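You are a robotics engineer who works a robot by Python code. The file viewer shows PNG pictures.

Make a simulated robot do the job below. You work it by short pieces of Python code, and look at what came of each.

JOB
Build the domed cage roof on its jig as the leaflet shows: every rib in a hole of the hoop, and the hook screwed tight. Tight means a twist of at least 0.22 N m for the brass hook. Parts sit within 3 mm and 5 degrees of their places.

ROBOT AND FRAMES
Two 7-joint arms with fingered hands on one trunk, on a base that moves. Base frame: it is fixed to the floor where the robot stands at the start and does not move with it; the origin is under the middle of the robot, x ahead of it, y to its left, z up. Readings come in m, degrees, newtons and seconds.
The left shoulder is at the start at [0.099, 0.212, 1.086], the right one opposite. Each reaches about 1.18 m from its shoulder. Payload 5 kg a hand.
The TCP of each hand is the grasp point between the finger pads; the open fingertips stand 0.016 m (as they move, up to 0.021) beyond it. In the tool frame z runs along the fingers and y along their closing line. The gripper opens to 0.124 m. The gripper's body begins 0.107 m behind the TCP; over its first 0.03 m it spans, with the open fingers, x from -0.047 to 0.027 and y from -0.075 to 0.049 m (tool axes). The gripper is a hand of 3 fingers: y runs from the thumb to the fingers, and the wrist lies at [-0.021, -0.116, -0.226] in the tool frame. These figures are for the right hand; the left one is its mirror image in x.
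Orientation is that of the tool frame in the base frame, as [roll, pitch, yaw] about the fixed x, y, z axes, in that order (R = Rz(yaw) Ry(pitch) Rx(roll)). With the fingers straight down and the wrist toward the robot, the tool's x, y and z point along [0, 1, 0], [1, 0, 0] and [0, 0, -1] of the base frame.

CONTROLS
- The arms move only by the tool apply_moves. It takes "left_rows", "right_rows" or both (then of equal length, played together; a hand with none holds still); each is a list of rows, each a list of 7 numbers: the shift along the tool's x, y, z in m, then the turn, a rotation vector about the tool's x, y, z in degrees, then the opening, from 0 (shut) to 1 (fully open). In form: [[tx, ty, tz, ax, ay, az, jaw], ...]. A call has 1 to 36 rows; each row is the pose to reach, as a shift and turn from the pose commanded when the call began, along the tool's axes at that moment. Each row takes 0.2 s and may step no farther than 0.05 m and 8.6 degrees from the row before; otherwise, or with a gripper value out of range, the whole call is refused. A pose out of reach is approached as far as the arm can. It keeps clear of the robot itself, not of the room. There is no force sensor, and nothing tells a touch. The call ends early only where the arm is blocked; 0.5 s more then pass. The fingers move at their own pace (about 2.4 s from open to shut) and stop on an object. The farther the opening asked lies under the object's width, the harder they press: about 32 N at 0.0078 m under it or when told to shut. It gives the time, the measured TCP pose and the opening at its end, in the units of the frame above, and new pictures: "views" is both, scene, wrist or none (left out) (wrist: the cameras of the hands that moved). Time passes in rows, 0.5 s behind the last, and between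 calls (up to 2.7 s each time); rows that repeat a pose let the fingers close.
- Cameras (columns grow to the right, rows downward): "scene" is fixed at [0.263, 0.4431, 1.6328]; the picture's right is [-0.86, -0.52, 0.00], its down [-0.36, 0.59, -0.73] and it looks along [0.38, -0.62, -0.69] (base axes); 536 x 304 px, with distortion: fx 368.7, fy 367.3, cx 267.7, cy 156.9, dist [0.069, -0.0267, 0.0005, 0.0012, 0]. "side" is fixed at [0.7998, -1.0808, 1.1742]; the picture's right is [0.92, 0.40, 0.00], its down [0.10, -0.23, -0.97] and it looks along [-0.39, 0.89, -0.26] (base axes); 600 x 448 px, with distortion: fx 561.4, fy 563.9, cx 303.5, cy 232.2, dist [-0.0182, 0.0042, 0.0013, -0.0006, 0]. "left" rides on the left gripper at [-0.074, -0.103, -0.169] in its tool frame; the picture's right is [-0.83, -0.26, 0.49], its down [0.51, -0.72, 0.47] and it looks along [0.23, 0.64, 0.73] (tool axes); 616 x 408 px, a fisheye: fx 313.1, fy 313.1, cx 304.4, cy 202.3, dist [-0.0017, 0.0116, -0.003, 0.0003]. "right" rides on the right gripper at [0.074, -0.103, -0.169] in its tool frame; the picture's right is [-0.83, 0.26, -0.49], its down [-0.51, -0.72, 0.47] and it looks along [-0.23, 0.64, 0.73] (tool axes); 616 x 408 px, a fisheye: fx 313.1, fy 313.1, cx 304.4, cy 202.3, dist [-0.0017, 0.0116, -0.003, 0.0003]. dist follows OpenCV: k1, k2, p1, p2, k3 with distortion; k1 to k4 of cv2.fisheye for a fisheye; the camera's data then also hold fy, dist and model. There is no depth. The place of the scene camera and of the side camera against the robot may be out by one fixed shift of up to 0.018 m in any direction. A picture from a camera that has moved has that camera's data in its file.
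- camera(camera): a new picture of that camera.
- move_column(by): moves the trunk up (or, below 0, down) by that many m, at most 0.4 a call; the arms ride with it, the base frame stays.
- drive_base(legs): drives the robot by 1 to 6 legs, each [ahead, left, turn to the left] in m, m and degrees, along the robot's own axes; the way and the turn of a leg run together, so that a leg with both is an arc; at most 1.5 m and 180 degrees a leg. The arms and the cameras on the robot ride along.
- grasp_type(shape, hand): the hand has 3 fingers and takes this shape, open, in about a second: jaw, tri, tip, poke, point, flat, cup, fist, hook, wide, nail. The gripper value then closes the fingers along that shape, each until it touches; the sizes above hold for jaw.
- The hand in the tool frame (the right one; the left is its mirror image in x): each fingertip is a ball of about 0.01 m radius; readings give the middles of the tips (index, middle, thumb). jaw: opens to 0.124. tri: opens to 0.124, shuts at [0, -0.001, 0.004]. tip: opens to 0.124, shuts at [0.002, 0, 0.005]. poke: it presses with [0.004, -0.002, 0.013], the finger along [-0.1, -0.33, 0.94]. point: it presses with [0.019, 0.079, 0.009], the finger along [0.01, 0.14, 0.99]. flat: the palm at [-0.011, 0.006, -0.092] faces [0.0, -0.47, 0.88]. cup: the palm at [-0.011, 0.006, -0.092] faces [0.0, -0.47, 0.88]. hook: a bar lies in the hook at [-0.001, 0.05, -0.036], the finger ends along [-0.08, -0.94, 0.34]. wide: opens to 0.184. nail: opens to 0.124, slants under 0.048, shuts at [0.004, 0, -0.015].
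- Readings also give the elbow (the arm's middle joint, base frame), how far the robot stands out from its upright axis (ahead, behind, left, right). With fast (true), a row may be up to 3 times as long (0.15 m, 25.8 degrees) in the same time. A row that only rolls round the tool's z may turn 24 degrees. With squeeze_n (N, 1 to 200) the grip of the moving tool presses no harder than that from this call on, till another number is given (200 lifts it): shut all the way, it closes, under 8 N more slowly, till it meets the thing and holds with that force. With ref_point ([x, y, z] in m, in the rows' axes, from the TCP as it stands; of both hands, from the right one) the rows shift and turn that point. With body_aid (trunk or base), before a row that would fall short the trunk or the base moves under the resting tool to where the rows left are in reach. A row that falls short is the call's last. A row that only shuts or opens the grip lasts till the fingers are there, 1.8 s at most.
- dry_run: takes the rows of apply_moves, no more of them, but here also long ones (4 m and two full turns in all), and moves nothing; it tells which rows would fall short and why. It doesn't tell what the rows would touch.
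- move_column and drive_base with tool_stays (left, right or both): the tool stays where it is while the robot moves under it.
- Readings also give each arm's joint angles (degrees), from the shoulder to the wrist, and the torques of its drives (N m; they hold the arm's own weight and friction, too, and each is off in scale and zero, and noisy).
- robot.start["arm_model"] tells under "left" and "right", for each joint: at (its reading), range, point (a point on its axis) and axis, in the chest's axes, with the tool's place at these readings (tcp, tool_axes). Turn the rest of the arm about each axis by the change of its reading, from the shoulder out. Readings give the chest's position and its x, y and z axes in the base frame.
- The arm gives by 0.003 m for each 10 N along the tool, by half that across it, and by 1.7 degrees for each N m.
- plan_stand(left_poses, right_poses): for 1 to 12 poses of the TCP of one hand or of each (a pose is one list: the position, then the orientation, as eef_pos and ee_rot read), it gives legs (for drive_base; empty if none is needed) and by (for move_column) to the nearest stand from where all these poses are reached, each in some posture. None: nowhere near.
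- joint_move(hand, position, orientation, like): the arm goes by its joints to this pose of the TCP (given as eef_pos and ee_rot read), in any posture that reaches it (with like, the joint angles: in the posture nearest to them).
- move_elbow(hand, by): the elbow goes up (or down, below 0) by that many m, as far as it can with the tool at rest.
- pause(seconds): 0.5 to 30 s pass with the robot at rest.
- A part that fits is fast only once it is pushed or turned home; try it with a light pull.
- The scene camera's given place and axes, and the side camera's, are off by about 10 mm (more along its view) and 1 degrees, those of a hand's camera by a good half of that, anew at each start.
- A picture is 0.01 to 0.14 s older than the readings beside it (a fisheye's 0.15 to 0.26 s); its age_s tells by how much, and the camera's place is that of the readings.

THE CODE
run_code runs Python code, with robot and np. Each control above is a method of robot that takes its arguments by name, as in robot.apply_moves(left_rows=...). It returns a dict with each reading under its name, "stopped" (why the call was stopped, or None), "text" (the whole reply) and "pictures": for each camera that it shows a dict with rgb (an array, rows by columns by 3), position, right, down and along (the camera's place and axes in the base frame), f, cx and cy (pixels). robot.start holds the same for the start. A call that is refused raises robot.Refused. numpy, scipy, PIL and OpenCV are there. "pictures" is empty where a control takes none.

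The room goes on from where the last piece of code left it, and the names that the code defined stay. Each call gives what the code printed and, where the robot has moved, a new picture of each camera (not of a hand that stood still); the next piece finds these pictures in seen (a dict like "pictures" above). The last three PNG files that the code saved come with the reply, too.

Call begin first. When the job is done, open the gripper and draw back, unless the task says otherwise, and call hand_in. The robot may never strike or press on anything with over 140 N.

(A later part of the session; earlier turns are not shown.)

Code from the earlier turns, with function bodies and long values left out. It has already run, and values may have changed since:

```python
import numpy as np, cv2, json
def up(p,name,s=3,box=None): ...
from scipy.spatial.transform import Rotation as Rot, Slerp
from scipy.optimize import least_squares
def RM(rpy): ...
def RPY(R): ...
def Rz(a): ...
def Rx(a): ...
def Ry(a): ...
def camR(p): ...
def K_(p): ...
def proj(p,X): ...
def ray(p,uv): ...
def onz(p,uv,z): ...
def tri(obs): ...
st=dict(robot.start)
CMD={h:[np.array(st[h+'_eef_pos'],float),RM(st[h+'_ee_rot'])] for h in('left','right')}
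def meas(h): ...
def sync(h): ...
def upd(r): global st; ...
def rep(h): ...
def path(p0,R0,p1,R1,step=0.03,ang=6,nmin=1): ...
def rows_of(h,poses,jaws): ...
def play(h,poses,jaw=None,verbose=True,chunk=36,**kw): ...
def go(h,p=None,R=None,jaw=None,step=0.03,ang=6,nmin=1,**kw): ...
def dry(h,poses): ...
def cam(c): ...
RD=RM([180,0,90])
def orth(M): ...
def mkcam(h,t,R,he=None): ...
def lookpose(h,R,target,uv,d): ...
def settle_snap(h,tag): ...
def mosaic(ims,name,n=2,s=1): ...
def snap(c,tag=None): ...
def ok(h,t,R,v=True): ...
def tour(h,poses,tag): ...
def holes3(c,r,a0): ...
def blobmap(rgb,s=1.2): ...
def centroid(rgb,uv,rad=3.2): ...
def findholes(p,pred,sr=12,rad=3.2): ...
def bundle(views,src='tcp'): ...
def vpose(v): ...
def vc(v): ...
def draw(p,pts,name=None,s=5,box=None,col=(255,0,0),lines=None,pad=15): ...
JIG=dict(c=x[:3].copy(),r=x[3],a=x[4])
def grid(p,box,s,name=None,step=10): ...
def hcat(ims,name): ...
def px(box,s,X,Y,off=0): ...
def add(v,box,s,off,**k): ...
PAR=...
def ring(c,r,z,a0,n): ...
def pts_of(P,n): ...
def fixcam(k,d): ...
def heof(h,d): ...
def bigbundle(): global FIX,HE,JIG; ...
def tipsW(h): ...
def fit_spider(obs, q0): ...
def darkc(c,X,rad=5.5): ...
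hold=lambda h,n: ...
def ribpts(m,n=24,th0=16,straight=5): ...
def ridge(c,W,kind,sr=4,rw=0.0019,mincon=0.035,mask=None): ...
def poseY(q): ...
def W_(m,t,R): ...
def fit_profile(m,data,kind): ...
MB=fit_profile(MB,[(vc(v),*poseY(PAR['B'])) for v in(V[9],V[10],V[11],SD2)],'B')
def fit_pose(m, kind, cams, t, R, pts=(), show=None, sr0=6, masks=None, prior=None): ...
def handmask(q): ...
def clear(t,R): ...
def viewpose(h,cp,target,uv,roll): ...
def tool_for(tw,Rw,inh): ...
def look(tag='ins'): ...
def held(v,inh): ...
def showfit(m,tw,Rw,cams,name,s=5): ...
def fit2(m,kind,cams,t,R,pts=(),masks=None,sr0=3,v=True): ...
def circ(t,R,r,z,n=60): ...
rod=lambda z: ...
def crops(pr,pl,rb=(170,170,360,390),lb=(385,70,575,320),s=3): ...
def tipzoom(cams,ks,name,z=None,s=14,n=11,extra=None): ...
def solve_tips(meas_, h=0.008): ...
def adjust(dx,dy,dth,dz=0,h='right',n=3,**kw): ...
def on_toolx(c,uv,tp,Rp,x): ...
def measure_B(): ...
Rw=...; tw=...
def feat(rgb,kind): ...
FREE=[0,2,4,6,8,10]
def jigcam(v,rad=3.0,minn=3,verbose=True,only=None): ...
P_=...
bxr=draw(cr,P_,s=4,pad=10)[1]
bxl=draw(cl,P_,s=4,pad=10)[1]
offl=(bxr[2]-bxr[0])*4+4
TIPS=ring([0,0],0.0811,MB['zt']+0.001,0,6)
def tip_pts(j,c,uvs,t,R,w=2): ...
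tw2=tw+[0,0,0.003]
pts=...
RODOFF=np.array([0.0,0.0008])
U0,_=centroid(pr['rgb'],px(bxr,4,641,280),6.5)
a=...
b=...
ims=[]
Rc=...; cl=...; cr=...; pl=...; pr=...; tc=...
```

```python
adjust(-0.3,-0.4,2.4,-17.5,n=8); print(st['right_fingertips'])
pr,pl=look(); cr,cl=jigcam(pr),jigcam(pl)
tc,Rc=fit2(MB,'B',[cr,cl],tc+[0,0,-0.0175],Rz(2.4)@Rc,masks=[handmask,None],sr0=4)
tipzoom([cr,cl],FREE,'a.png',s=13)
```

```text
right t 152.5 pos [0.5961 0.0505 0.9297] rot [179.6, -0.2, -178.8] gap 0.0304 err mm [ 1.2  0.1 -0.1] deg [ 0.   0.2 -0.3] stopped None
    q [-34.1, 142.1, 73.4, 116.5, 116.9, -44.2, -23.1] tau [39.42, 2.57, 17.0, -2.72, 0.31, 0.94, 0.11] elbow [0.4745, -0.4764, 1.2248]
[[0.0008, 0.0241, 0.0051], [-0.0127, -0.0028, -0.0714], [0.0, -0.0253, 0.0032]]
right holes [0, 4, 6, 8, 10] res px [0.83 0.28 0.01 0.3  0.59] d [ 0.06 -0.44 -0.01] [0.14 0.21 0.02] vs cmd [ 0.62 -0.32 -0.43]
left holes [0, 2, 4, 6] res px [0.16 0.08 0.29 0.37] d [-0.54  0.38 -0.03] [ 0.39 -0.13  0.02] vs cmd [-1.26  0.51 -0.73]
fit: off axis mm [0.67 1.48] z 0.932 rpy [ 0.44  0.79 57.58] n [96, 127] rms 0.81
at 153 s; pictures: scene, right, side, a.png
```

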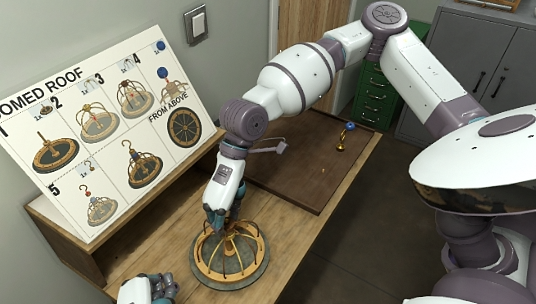

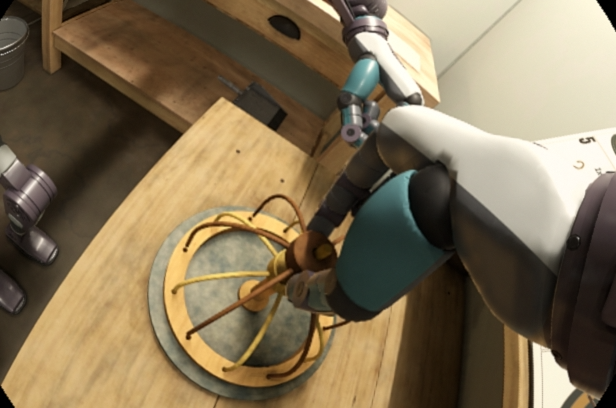

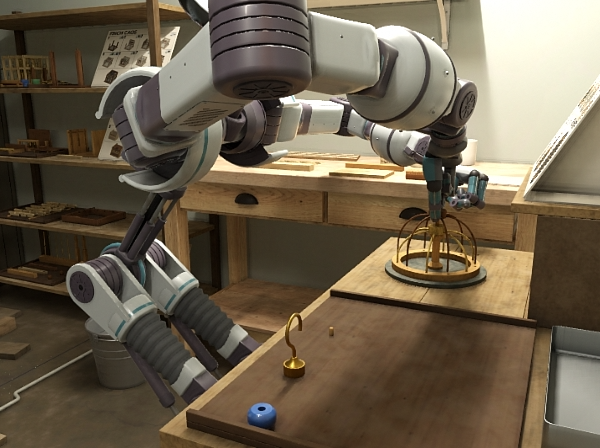

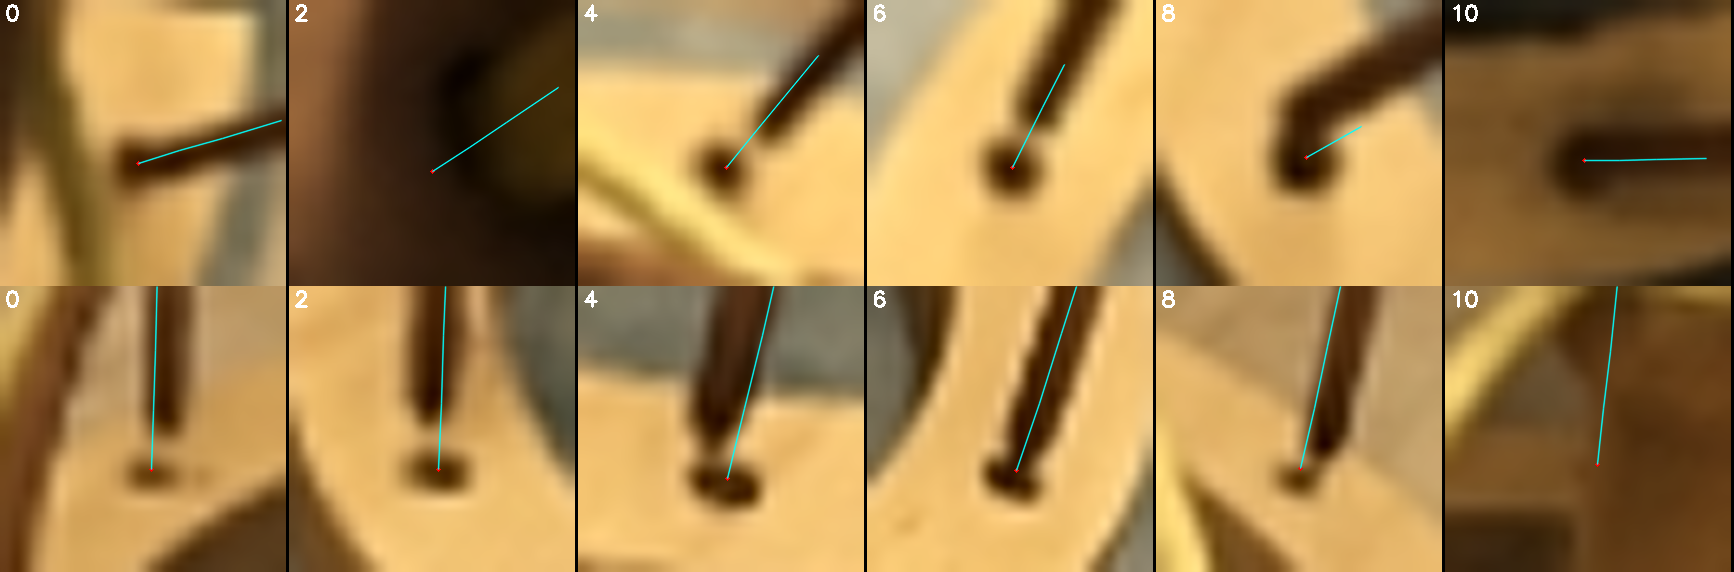

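```python
x_=solve_tips([(cr,0,0.1),(cr,4,1.0),(cr,6,-0.5),(cr,8,-2.7),(cr,10,-0.5),(cl,0,0.95),(cl,2,-0.5),(cl,4,-2.0),(cl,6,0.2),(cl,8,1.8)])
adjust(-x_[0]*0.7,-x_[1]*0.7,-x_[2],0); print(st['right_fingertips'])
pr,pl=look(); cr,cl=jigcam(pr),jigcam(pl)
tc,Rc=fit2(MB,'B',[cr,cl],tc,Rz(-x_[2])@Rc,masks=[handmask,None],sr0=3)
tipzoom([cr,cl],FREE,'a.png',s=13)
```

```text
tips off dx,dy mm, turn deg [-0.5   0.59 -1.24] res [ 0.5 -0.3  0.2 -0.3 -0.1  0.  -0.1  0.3  0.  -0.4]
right t 153.9 pos [0.5951 0.0506 0.9305] rot [179.6, -0.2, -177.4] gap 0.0304 err mm [-0.2  0.6  0.7] deg [ 0.   0.2 -0.2] stopped None
    q [-34.7, 142.2, 73.9, 116.1, 117.7, -45.0, -25.0] tau [39.38, 2.19, 17.37, -3.92, 0.49, 0.66, 0.05] elbow [0.4758, -0.4792, 1.224]
[[0.0008, 0.0241, 0.0051], [-0.0127, -0.0028, -0.0714], [0.0, -0.0253, 0.0032]]
right holes [0, 4, 6, 8, 10] res px [0.2  0.14 0.04 0.24 0.25] d [ 0.3  -0.43 -2.61] [ 0.05  0.14 -0.12] vs cmd [-0.01 -0.04 -2.1 ]
left holes [0, 2, 4, 6, 8] res px [0.07 0.11 0.07 0.25 0.93] d [-0.33  0.14  0.14] [0.62 0.   0.04] vs cmd [-1.04  0.27 -0.56]
fit: off axis mm [-0.42  0.67] z 0.9311 rpy [ 0.01  0.05 58.71] n [94, 120] rms 0.61
at 154 s; pictures: scene, side, a.png
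```

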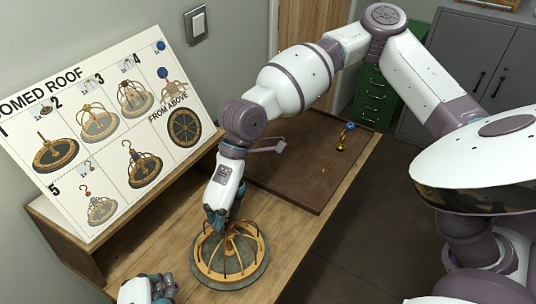

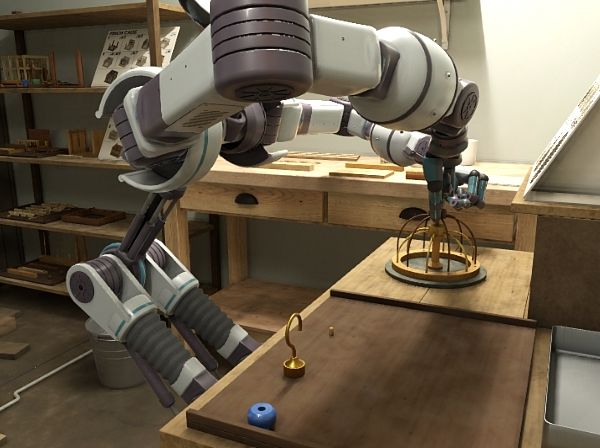

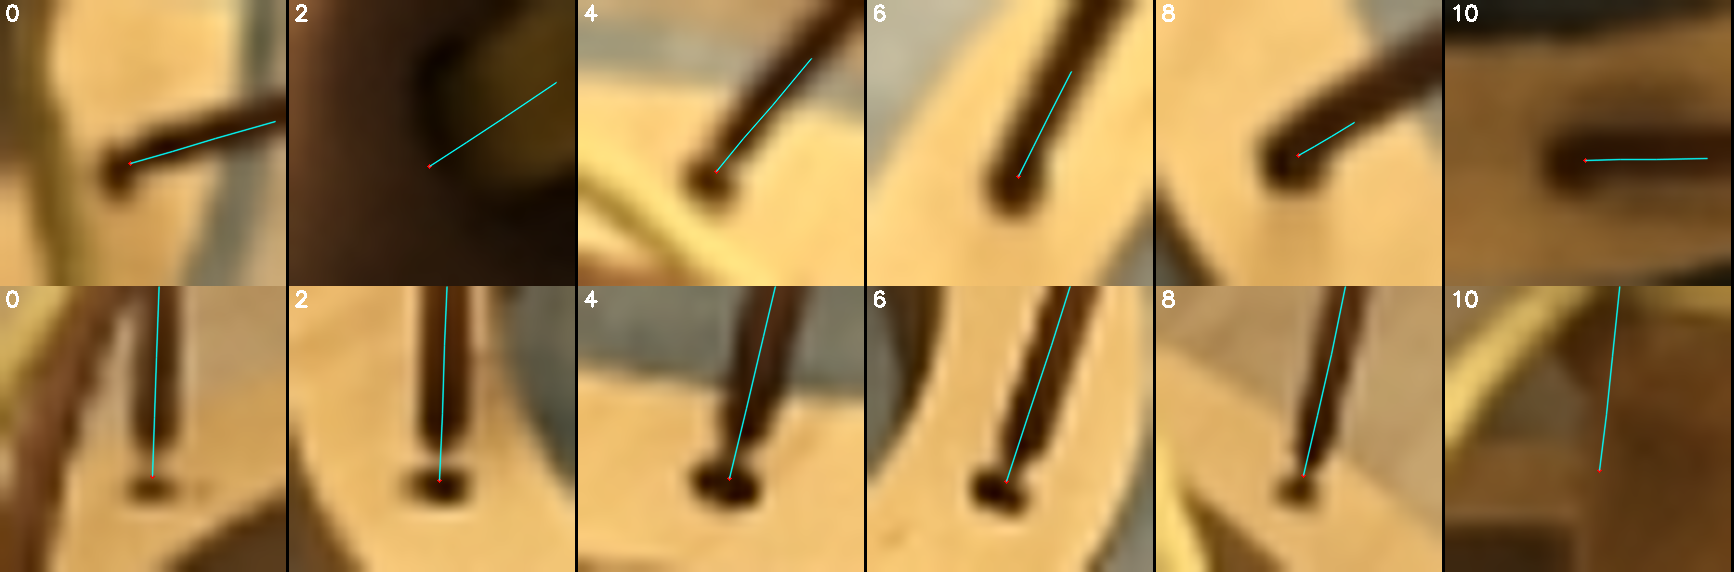

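```python
adjust(0.1,-0.1,0,-8,n=10); print(st['right_fingertips'])
pr,pl=look(); cr,cl=jigcam(pr),jigcam(pl)
tc,Rc=fit2(MB,'B',[cr,cl],tc+[0,0,-0.008],Rc,masks=[handmask,None],sr0=3)
tipzoom([cr,cl],FREE,'a.png',s=13)
hcat(crops(pr,pl,rb=(150,170,350,390),s=4),'b.png')
```

```text
right t 156.6 pos [0.5958 0.0497 0.9219] rot [179.6, -0.1, -177.4] gap 0.0302 err mm [ 0.4 -0.2  0.1] deg [ 0.   0.1 -0.2] stopped None
    q [-35.1, 142.2, 73.4, 116.1, 117.2, -44.5, -25.2] tau [38.53, 3.28, 17.43, -1.14, 0.44, 0.81, -0.15] elbow [0.48, -0.4777, 1.2186]
[[0.0008, 0.0241, 0.0051], [-0.0127, -0.0028, -0.0714], [0.0011, -0.0256, 0.003]]
right holes [0, 2, 4, 6, 8, 10] res px [0.29 3.13 0.56 0.18 0.09 0.11] d [-0.13  0.36 -1.67] [-0.21 -0.02  0.01] vs cmd [ 0.29  0.21 -1.5 ]
left holes [0, 2, 4, 6, 8] res px [0.02 0.15 0.07 0.16 0.15] d [-0.58  0.32 -0.43] [0.68 0.3  0.06] vs cmd [-1.29  0.44 -1.13]
fit: off axis mm [0.78 1.  ] z 0.9231 rpy [ 0.23  0.7  58.64] n [92, 132] rms 0.76
at 157 s; pictures: scene, right, side, a.png, b.png
```

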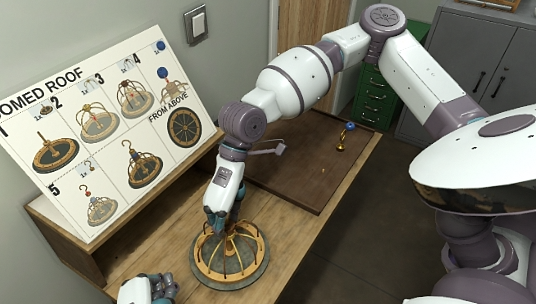

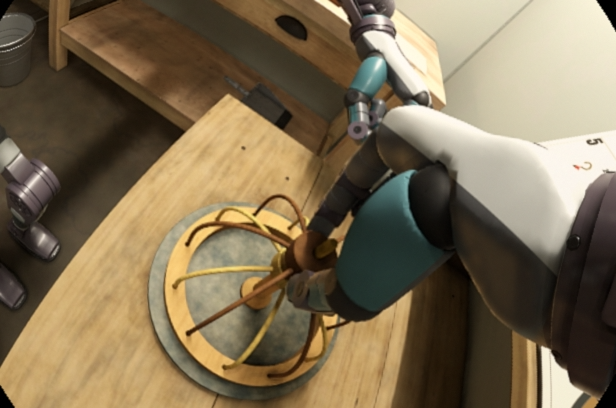

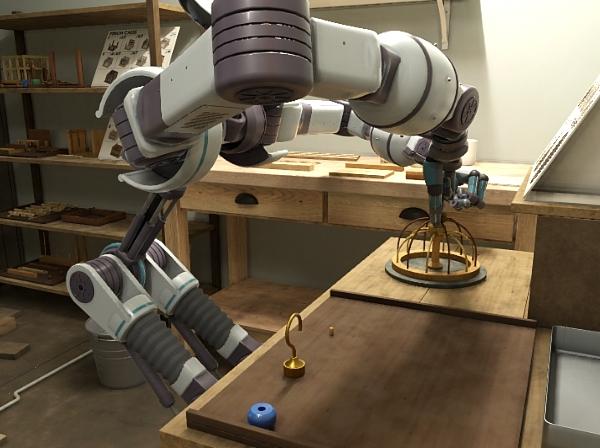

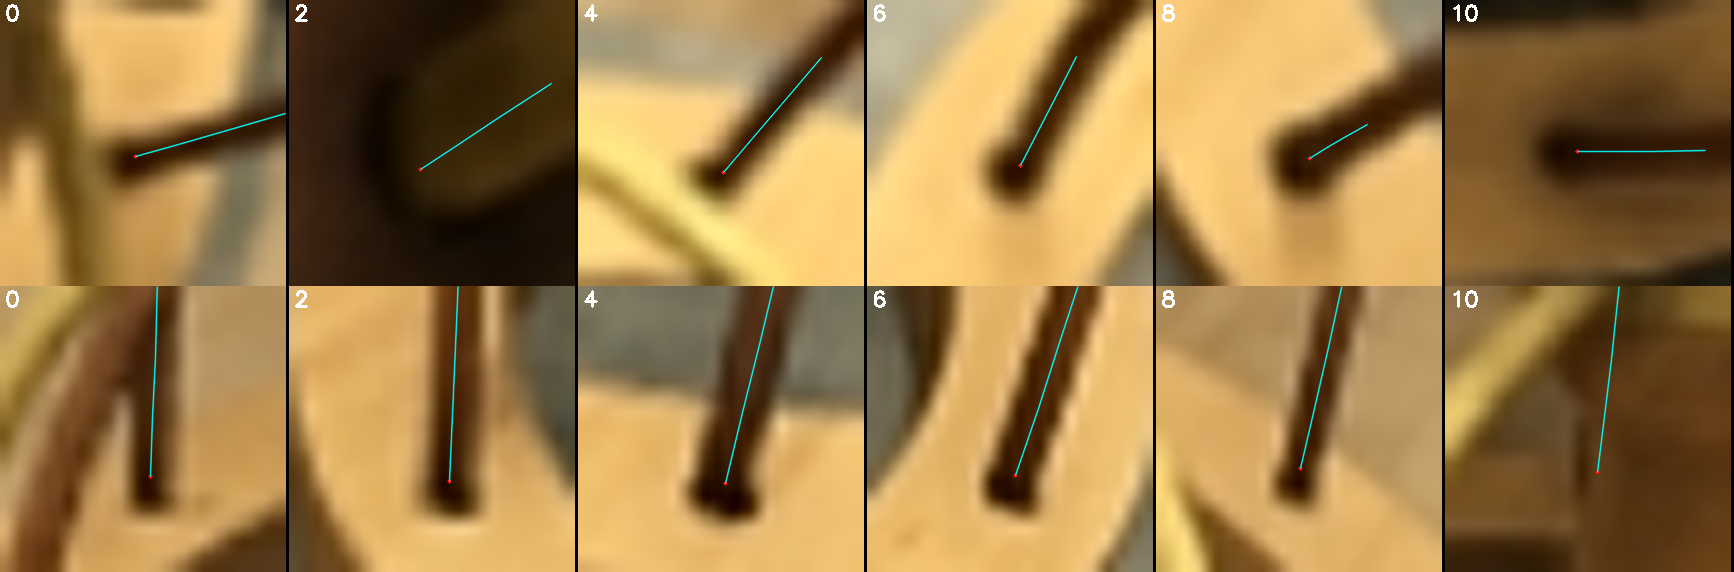

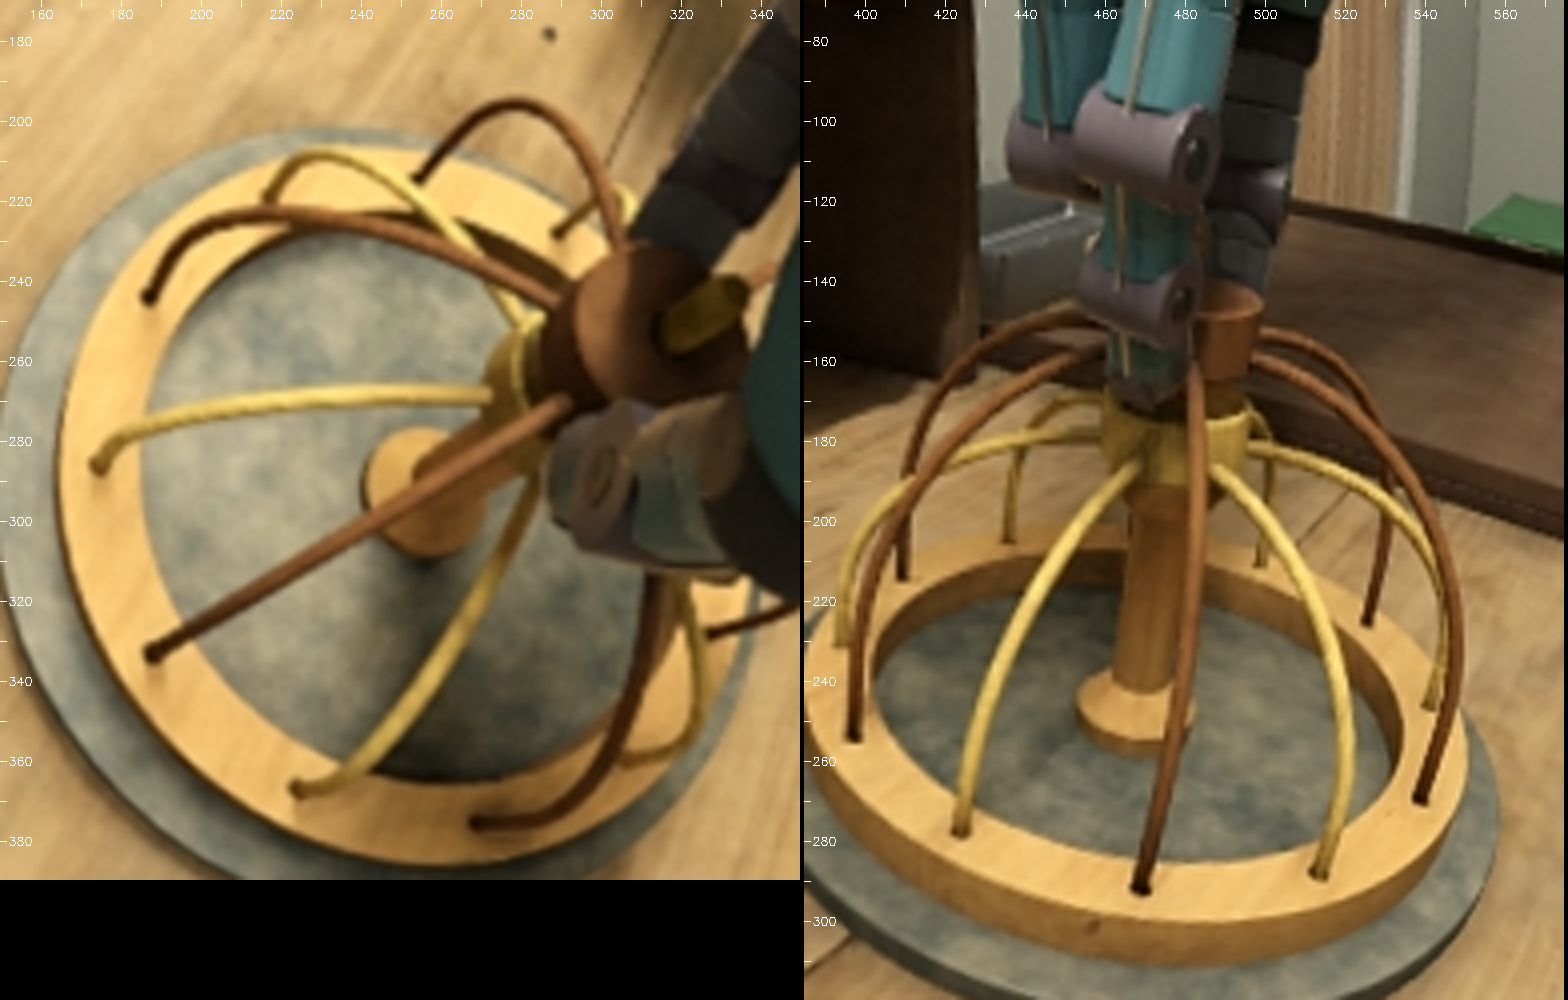

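```python
ims=[]
for dz in(-6,-3,-2):
    adjust(0,0,0,dz,n=int(abs(dz)*1.3)+1)
    pr,pl=look(); ims.append(grid(pl,(445,130,515,205),6))
p0,R0=CMD['right']
play('right',[(p0+[0,0,0.0015],R0)]*2,jaw=0.0,squeeze_n=4,verbose=False)
p0,R0=CMD['right']
play('right',[(p0+[0,0,dz],R0) for dz in(0.0001,0.0005,0.002,0.005,0.009,0.014,0.02,0.03,0.045,0.06)],jaw=0.36)
pr,pl=look(); ims.append(grid(pl,(445,130,515,205),6)); hcat(ims,'a.png')
hcat(crops(pr,pl,rb=(140,190,340,408),s=4),'b.png')
```

```text
right t 159.1 pos [0.5961 0.0496 0.9146] rot [179.5, -0.1, -177.4] gap 0.0302 err mm [ 0.7 -0.3 -1.2] deg [ 0.1  0.1 -0.2] stopped None
    q [-35.5, 142.2, 73.0, 116.2, 116.7, -43.9, -25.2] tau [39.89, 1.24, 15.75, -2.76, 0.24, 0.82, -0.04] elbow [0.4771, -0.478, 1.2192]
right t 160.5 pos [0.5962 0.0498 0.9133] rot [179.6, -0.1, -177.4] gap 0.0301 err mm [ 0.8 -0.1  0.5] deg [ 0.   0.1 -0.2] stopped None
    q [-35.6, 142.3, 72.9, 116.2, 116.6, -43.8, -25.2] tau [39.13, 3.21, 17.39, -2.3, 0.5, 0.77, -0.1] elbow [0.4761, -0.4814, 1.2159]
right t 162.0 pos [0.5952 0.0506 0.9129] rot [179.6, -0.1, -177.4] gap 0.0301 err mm [-0.2  0.7  2.1] deg [ 0.   0.1 -0.2] stopped None
    q [-35.6, 142.4, 72.8, 116.3, 116.4, -43.6, -25.1] tau [36.74, 2.4, 14.65, -1.31, 0.28, 0.45, -0.27] elbow [0.4787, -0.4743, 1.2166]
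right t 166.8 pos [0.5958 0.0505 0.973 ] rot [179.6, -0.1, -177.4] gap 0.0443 err mm [0.4 0.6 0.7] deg [ 0.   0.1 -0.2] stopped None
    q [-33.0, 141.8, 76.7, 115.1, 120.5, -48.4, -25.0] tau [39.74, 2.49, 16.33, -4.11, 0.42, 0.58, -0.07] elbow [0.4689, -0.4804, 1.2398]
at 167 s; pictures: scene, right, side, a.png, b.png
```

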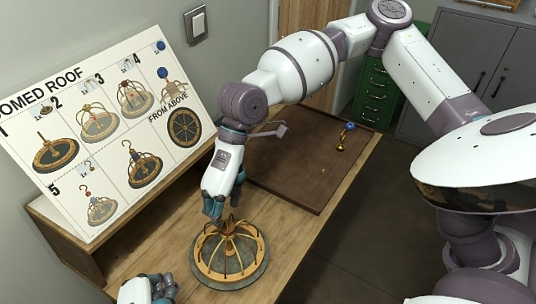

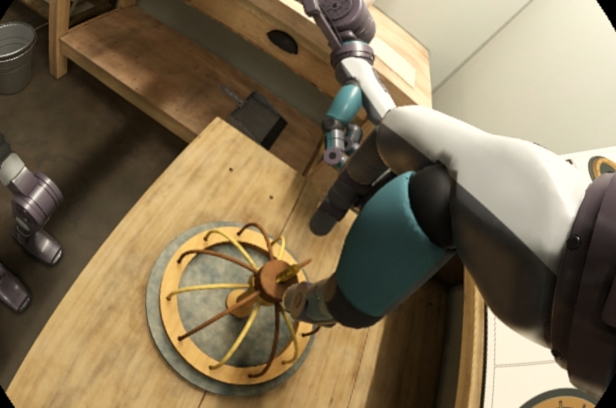

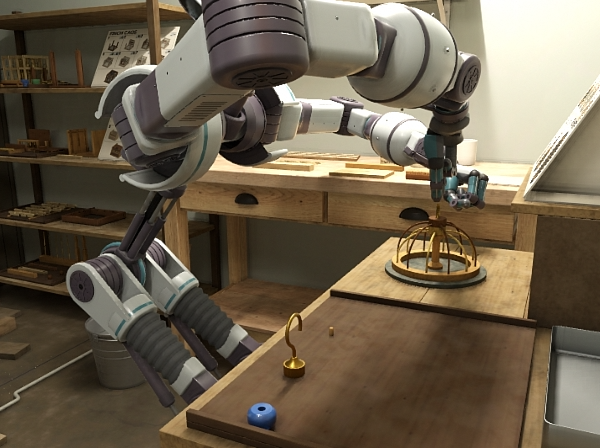

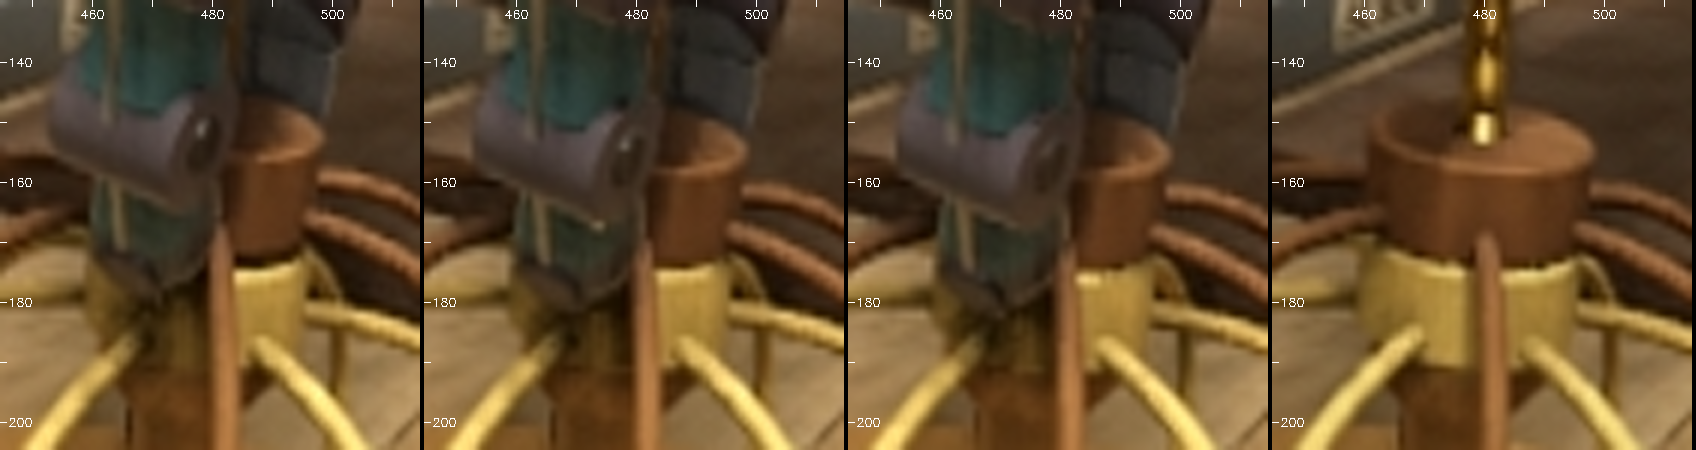

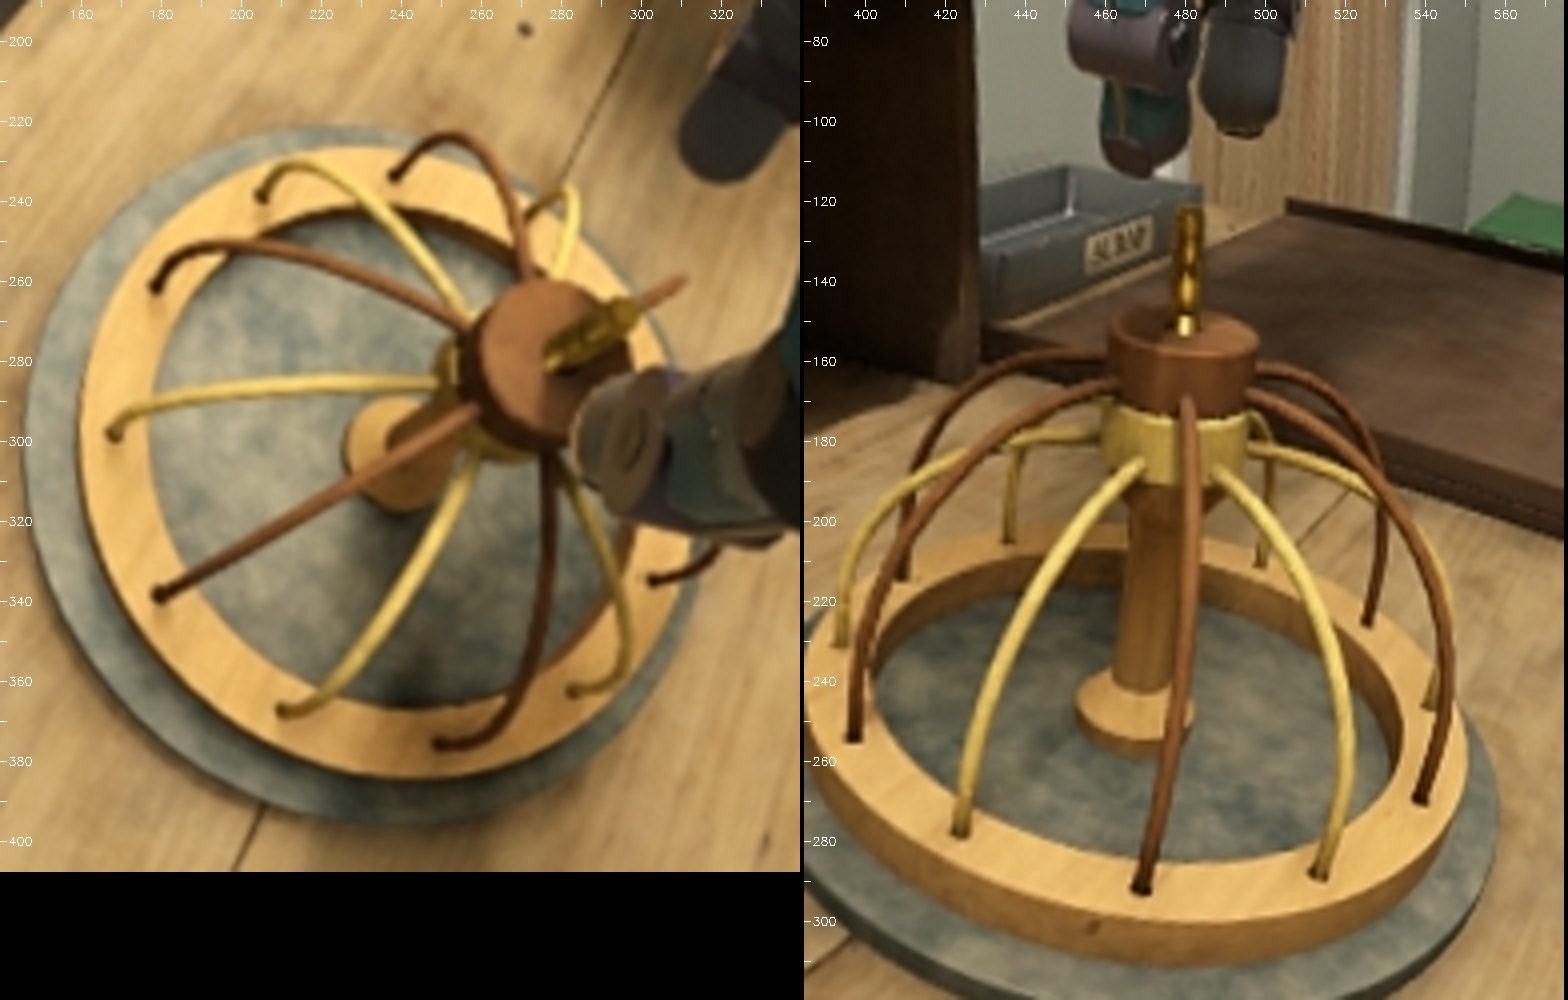

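```python
BD=PAR['bead'].copy()
go('right',[0.596,0.05,1.03],step=0.02,verbose=False)
go('right',[0.60,-0.25,1.03],Rz(45)@RD,step=0.025,verbose=False)
go('right',[BD[0],BD[1],1.0],RD,step=0.025,jaw=0.42,verbose=False)
go('right',[BD[0],BD[1],0.88],RD,step=0.015)
p=settle_snap('right','bead'); s=snap('side','bead'); c=vc(p)
u,q=darkc(c,BD); print(u,q,onz(c,u,BD[2])-BD)
I3=np.eye(3)
a=draw(c,[BD],s=8,pad=45,lines=[circ(BD,I3,0.0037,0),circ(BD,I3,0.0165,-0.0103)])[0]
b=draw(vc(s),[BD],s=8,pad=45,lines=[circ(BD,I3,0.0037,0),circ(BD,I3,0.0165,-0.0103),circ(BD,I3,0.012,-0.0205)])[0]
hcat([a,b],'a.png')
```

```text
right t 177.0 pos [ 0.5251 -0.5907  0.8815] rot [-179.9, 0.0, 90.2] gap 0.0496 err mm [-0.3  0.   1.5] deg [-0.   0.1  0.2] stopped None
    q [-13.6, 67.0, 62.5, 122.2, 75.4, -70.7, 11.8] tau [7.57, 24.74, 16.43, 3.9, -0.23, 0.98, -0.05] elbow [-0.0106, -0.6658, 0.9845]
[281.1942 276.9763] [280.9425 276.756 ] [[-0.0001 -0.0003  0.    ]]
at 178 s; pictures: scene, right, side, a.png
```

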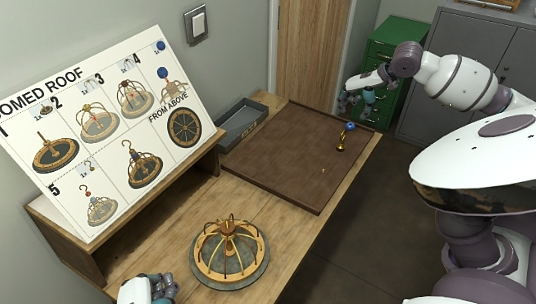

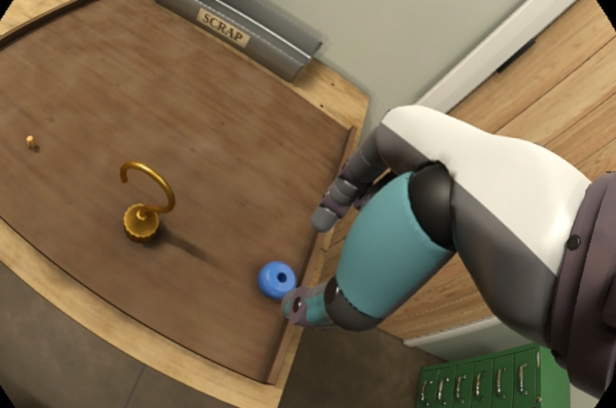

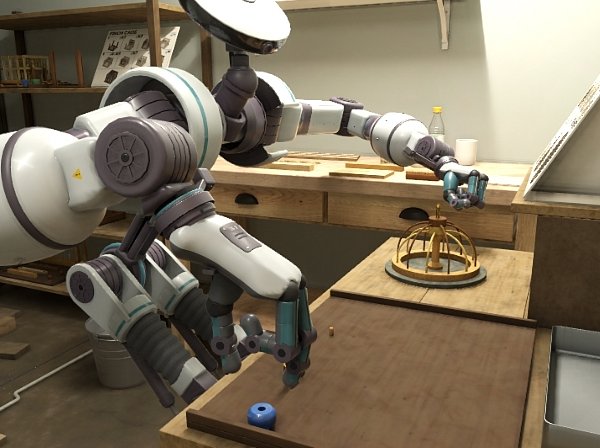

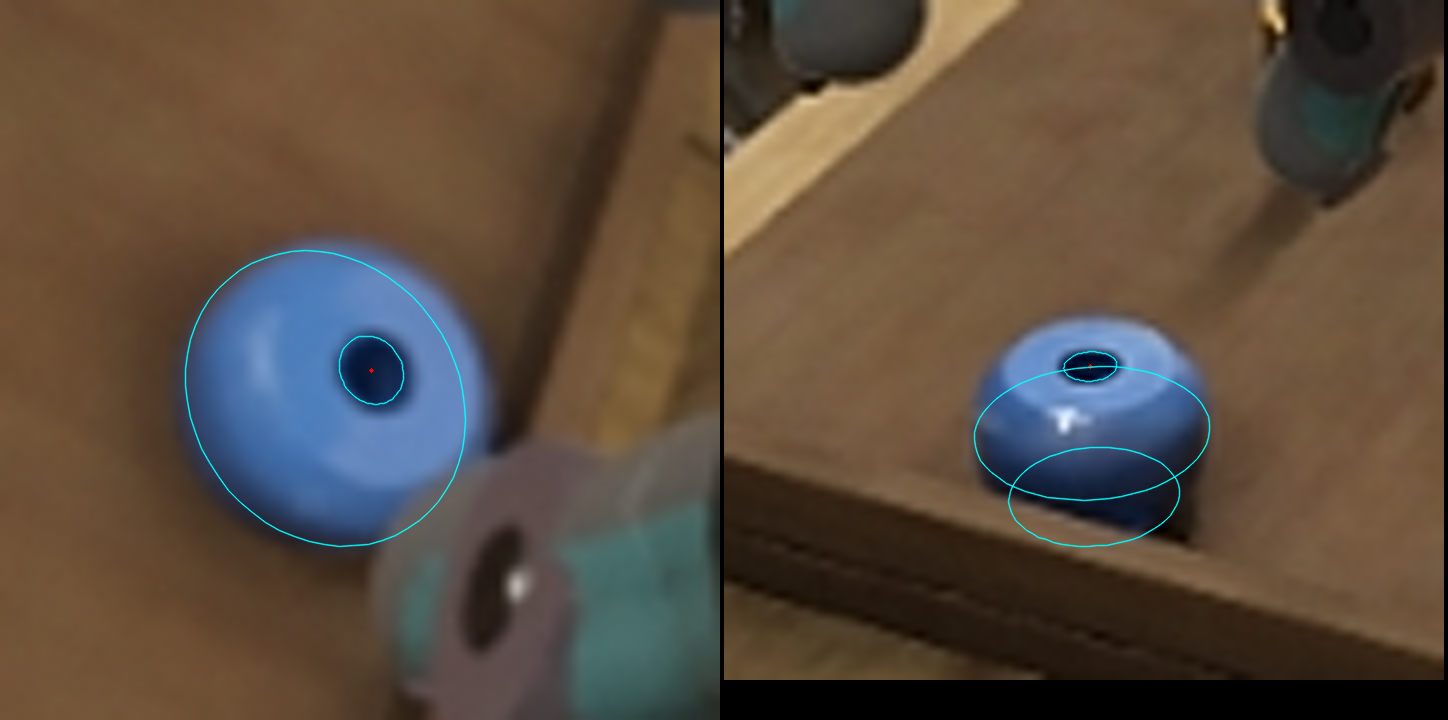

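```python
tg=np.array([BD[0]+0.0004,BD[1]-0.0009,0.8245])
good=True
for dz in(0.025,0.008,0.0):
    go('right',tg+[0,0,dz],step=0.005,verbose=dz==0)
    p=settle_snap('right','bead'); c=vc(p); u,q=darkc(c,BD,6); print(u,q)
    if u is None or np.linalg.norm(u-q)>3: good=False; break
s0=snap('side','bead'); PRE_D=p
if good:
    play('right',hold('right',3),jaw=[0.36,0.32,0.30],squeeze_n=6,verbose=False)
    play('right',hold('right',3),jaw=0.0,squeeze_n=6,verbose=False)
    play('right',hold('right',3),jaw=0.0,squeeze_n=14); print(st['right_fingertips'])
    go('right',CMD['right'][0]+[0,0,0.03],step=0.006)
HD=settle_snap('right','held'); HDs=snap('side','held')
hcat([grid(PRE_D,(270,210,360,310),8),grid(HD,(270,210,360,310),8)],'a.png')
hcat([grid(s0,(205,360,320,445),7),grid(HDs,(205,335,320,420),7)],'b.png')
```

```text
[298.2525 266.564 ] [298.5277 267.0006]
[310.3211 258.2103] [310.3895 257.8642]
right t 182.0 pos [ 0.527  -0.5912  0.8262] rot [180.0, -0.1, 90.2] gap 0.0496 err mm [1.2 0.4 1.7] deg [0.1 0.  0.2] stopped None
    q [-14.4, 65.3, 56.5, 121.8, 71.6, -65.0, 11.4] tau [6.39, 23.68, 15.11, 2.72, -0.26, 0.54, -0.08] elbow [-0.0227, -0.6577, 0.9717]
[316.12   254.8077] [315.2127 255.1495]
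right t 185.3 pos [ 0.5269 -0.5912  0.8259] rot [179.9, 0.1, 90.2] gap 0.0295 err mm [1.1 0.4 1.4] deg [-0.1 -0.1  0.2] stopped None
    q [-14.5, 65.3, 56.5, 121.8, 71.5, -64.9, 11.4] tau [6.59, 22.27, 16.02, 3.6, -0.14, 0.92, -0.01] elbow [-0.0242, -0.6623, 0.9708]
[[0.0024, 0.0228, 0.0058], [-0.0121, -0.0034, -0.0704], [-0.0005, -0.0235, 0.0031]]
right t 186.8 pos [ 0.5247 -0.5901  0.8536] rot [179.9, 0.1, 90.2] gap 0.0294 err mm [-1.1  1.5 -0.9] deg [-0.1 -0.1  0.2] stopped None
    q [-14.6, 66.2, 60.1, 122.1, 73.7, -67.8, 11.6] tau [7.54, 23.64, 16.7, 2.23, -0.29, 0.85, 0.0] elbow [-0.0178, -0.6617, 0.9767]
at 187 s; pictures: scene, right, side, a.png, b.png
```

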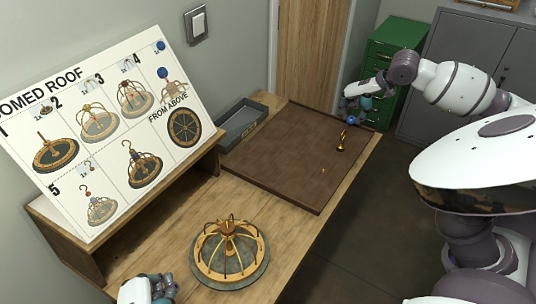

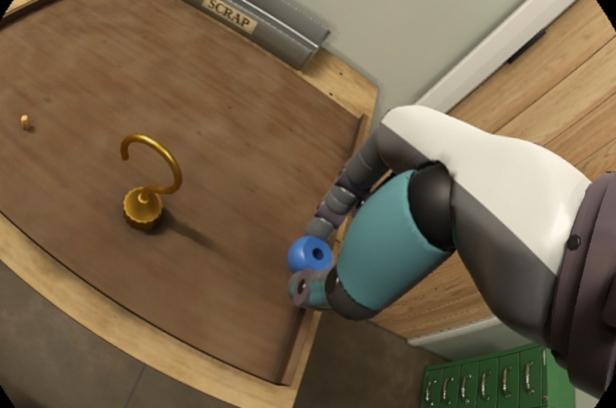

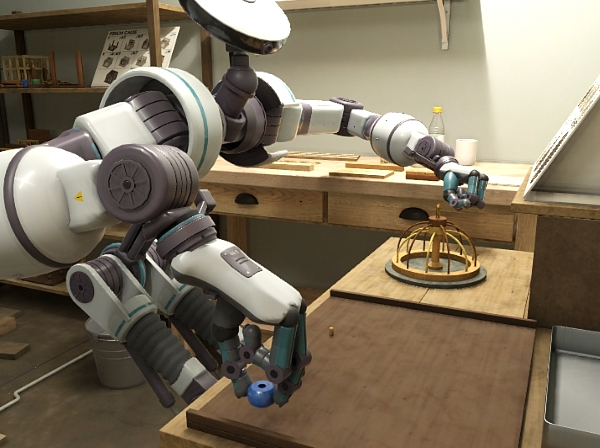

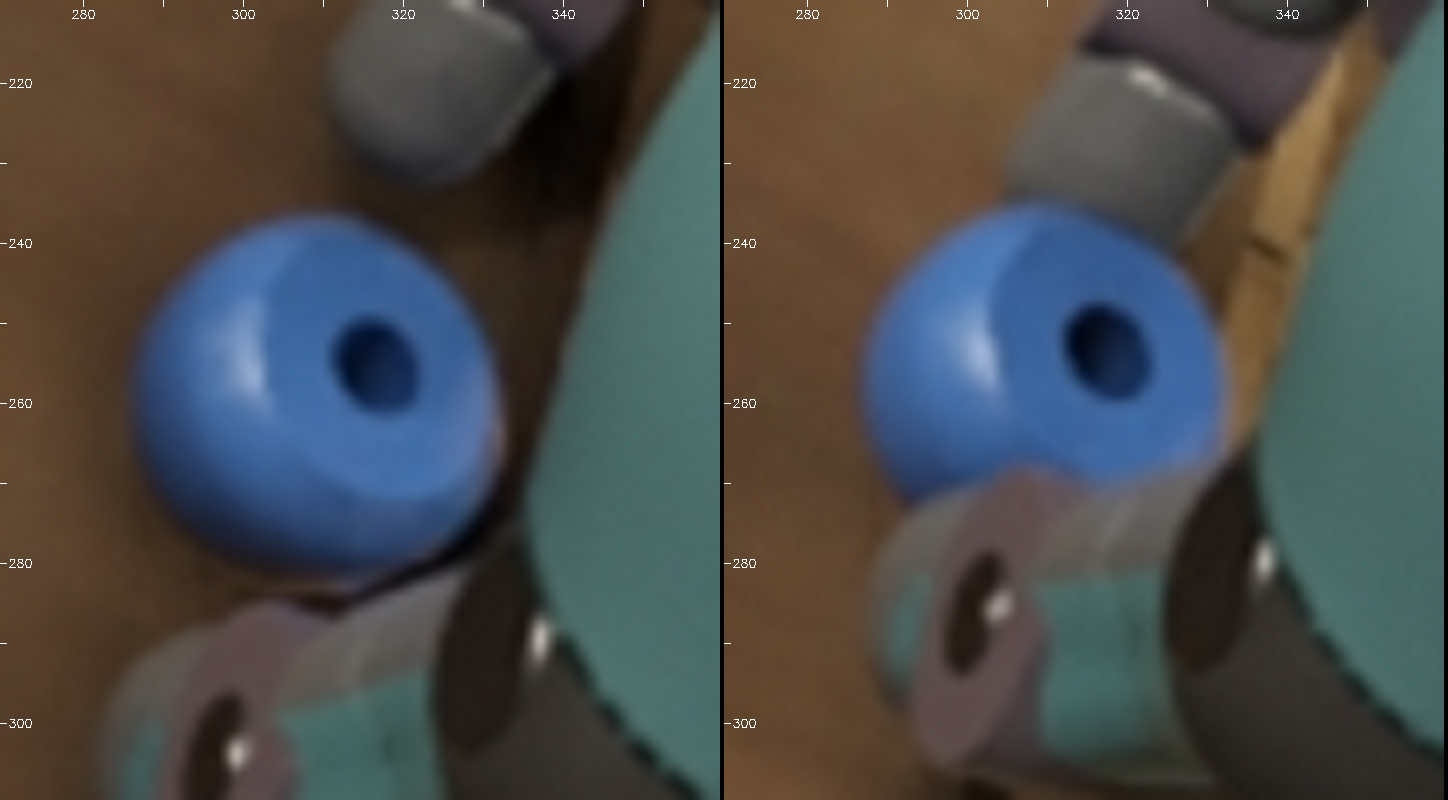

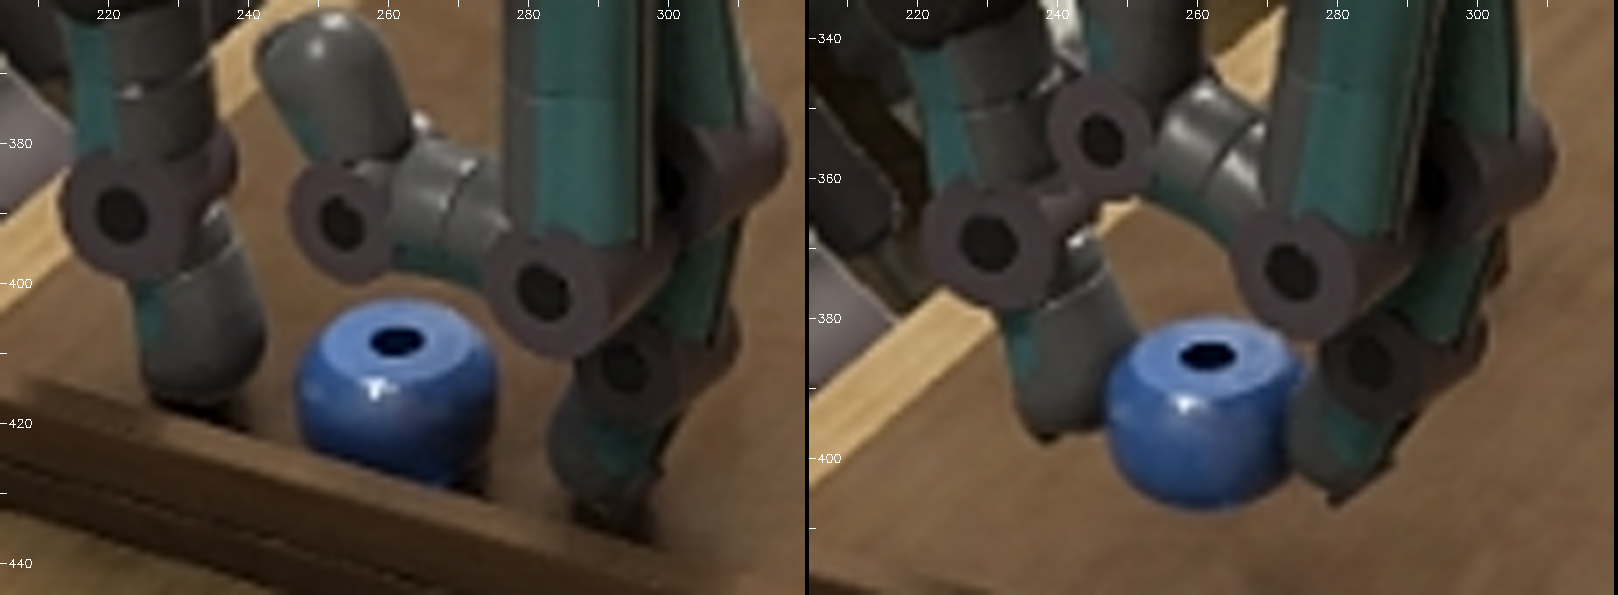

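```python
def on_toolz(h,uv,z):
    c=mkcam(h,np.zeros(3),np.eye(3)); return onz(c,uv,z)[0]
tp,Rp=vpose(HD); u,_=centroid(HD['rgb'],(317.3,253.5),6.5); print(u)
Xb,res=tri([(vc(HD),u),(vc(HDs),px((205,335),7,1207,355,809))]); print(Xb,res,Rp.T@(Xb-tp))
u0,_=centroid(PRE_D['rgb'],(316.3,255),6.5); tp0,Rp0=vpose(PRE_D); print('before',Rp0.T@(BD-tp0),on_toolz('right',u0,(Rp0.T@(BD-tp0))[2]))
bt=on_toolz('right',u,-0.0040); print(bt)
bb=bt+np.array([0.0003,0,0.0205])   # bottom of the bore in the tool frame
Rd_=Rz(42)@RD
AX=JIG['c'][:2]+RODOFF
t=np.r_[AX,0.953]-Rd_@bb
if ok('right',t,Rd_) and ok('right',t-[0,0,0.04],Rd_):
    go('right',[0.53,-0.59,1.0],step=0.02,verbose=False)
    go('right',[0.60,-0.25,1.03],Rd_,step=0.025,verbose=False)
    go('right',[t[0],t[1],1.03],Rd_,step=0.025,verbose=False)
    go('right',t,Rd_,step=0.01)
    pr,pl=look()
    hcat([grid(pr,(240,210,360,320),7),grid(pl,(430,70,530,180),7)],'a.png')
```

```text
[316.9624 253.115 ]
[ 0.5263 -0.5901  0.8573] [array([0.1, 0.3]), array([ 0.2, -0.1])] [ 0.0003  0.0007 -0.0036]
before [ 0.0008 -0.0006 -0.0026] [ 0.0001 -0.     -0.0026]
[ 0.0006  0.0007 -0.004 ]
right t 197.6 pos [0.5957 0.0503 0.9698] rot [-179.8, -0.1, 132.1] gap 0.0294 err mm [-0.1 -0.3  0.3] deg [-0.1  0.2  0.1] stopped None
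    q [-20.3, 144.7, 67.1, 127.7, 79.3, -48.0, 58.0] tau [34.82, 2.52, 14.98, -4.15, -0.81, 0.67, -0.19] elbow [0.447, -0.4609, 1.314]
at 198 s; pictures: scene, right, side, a.png
```

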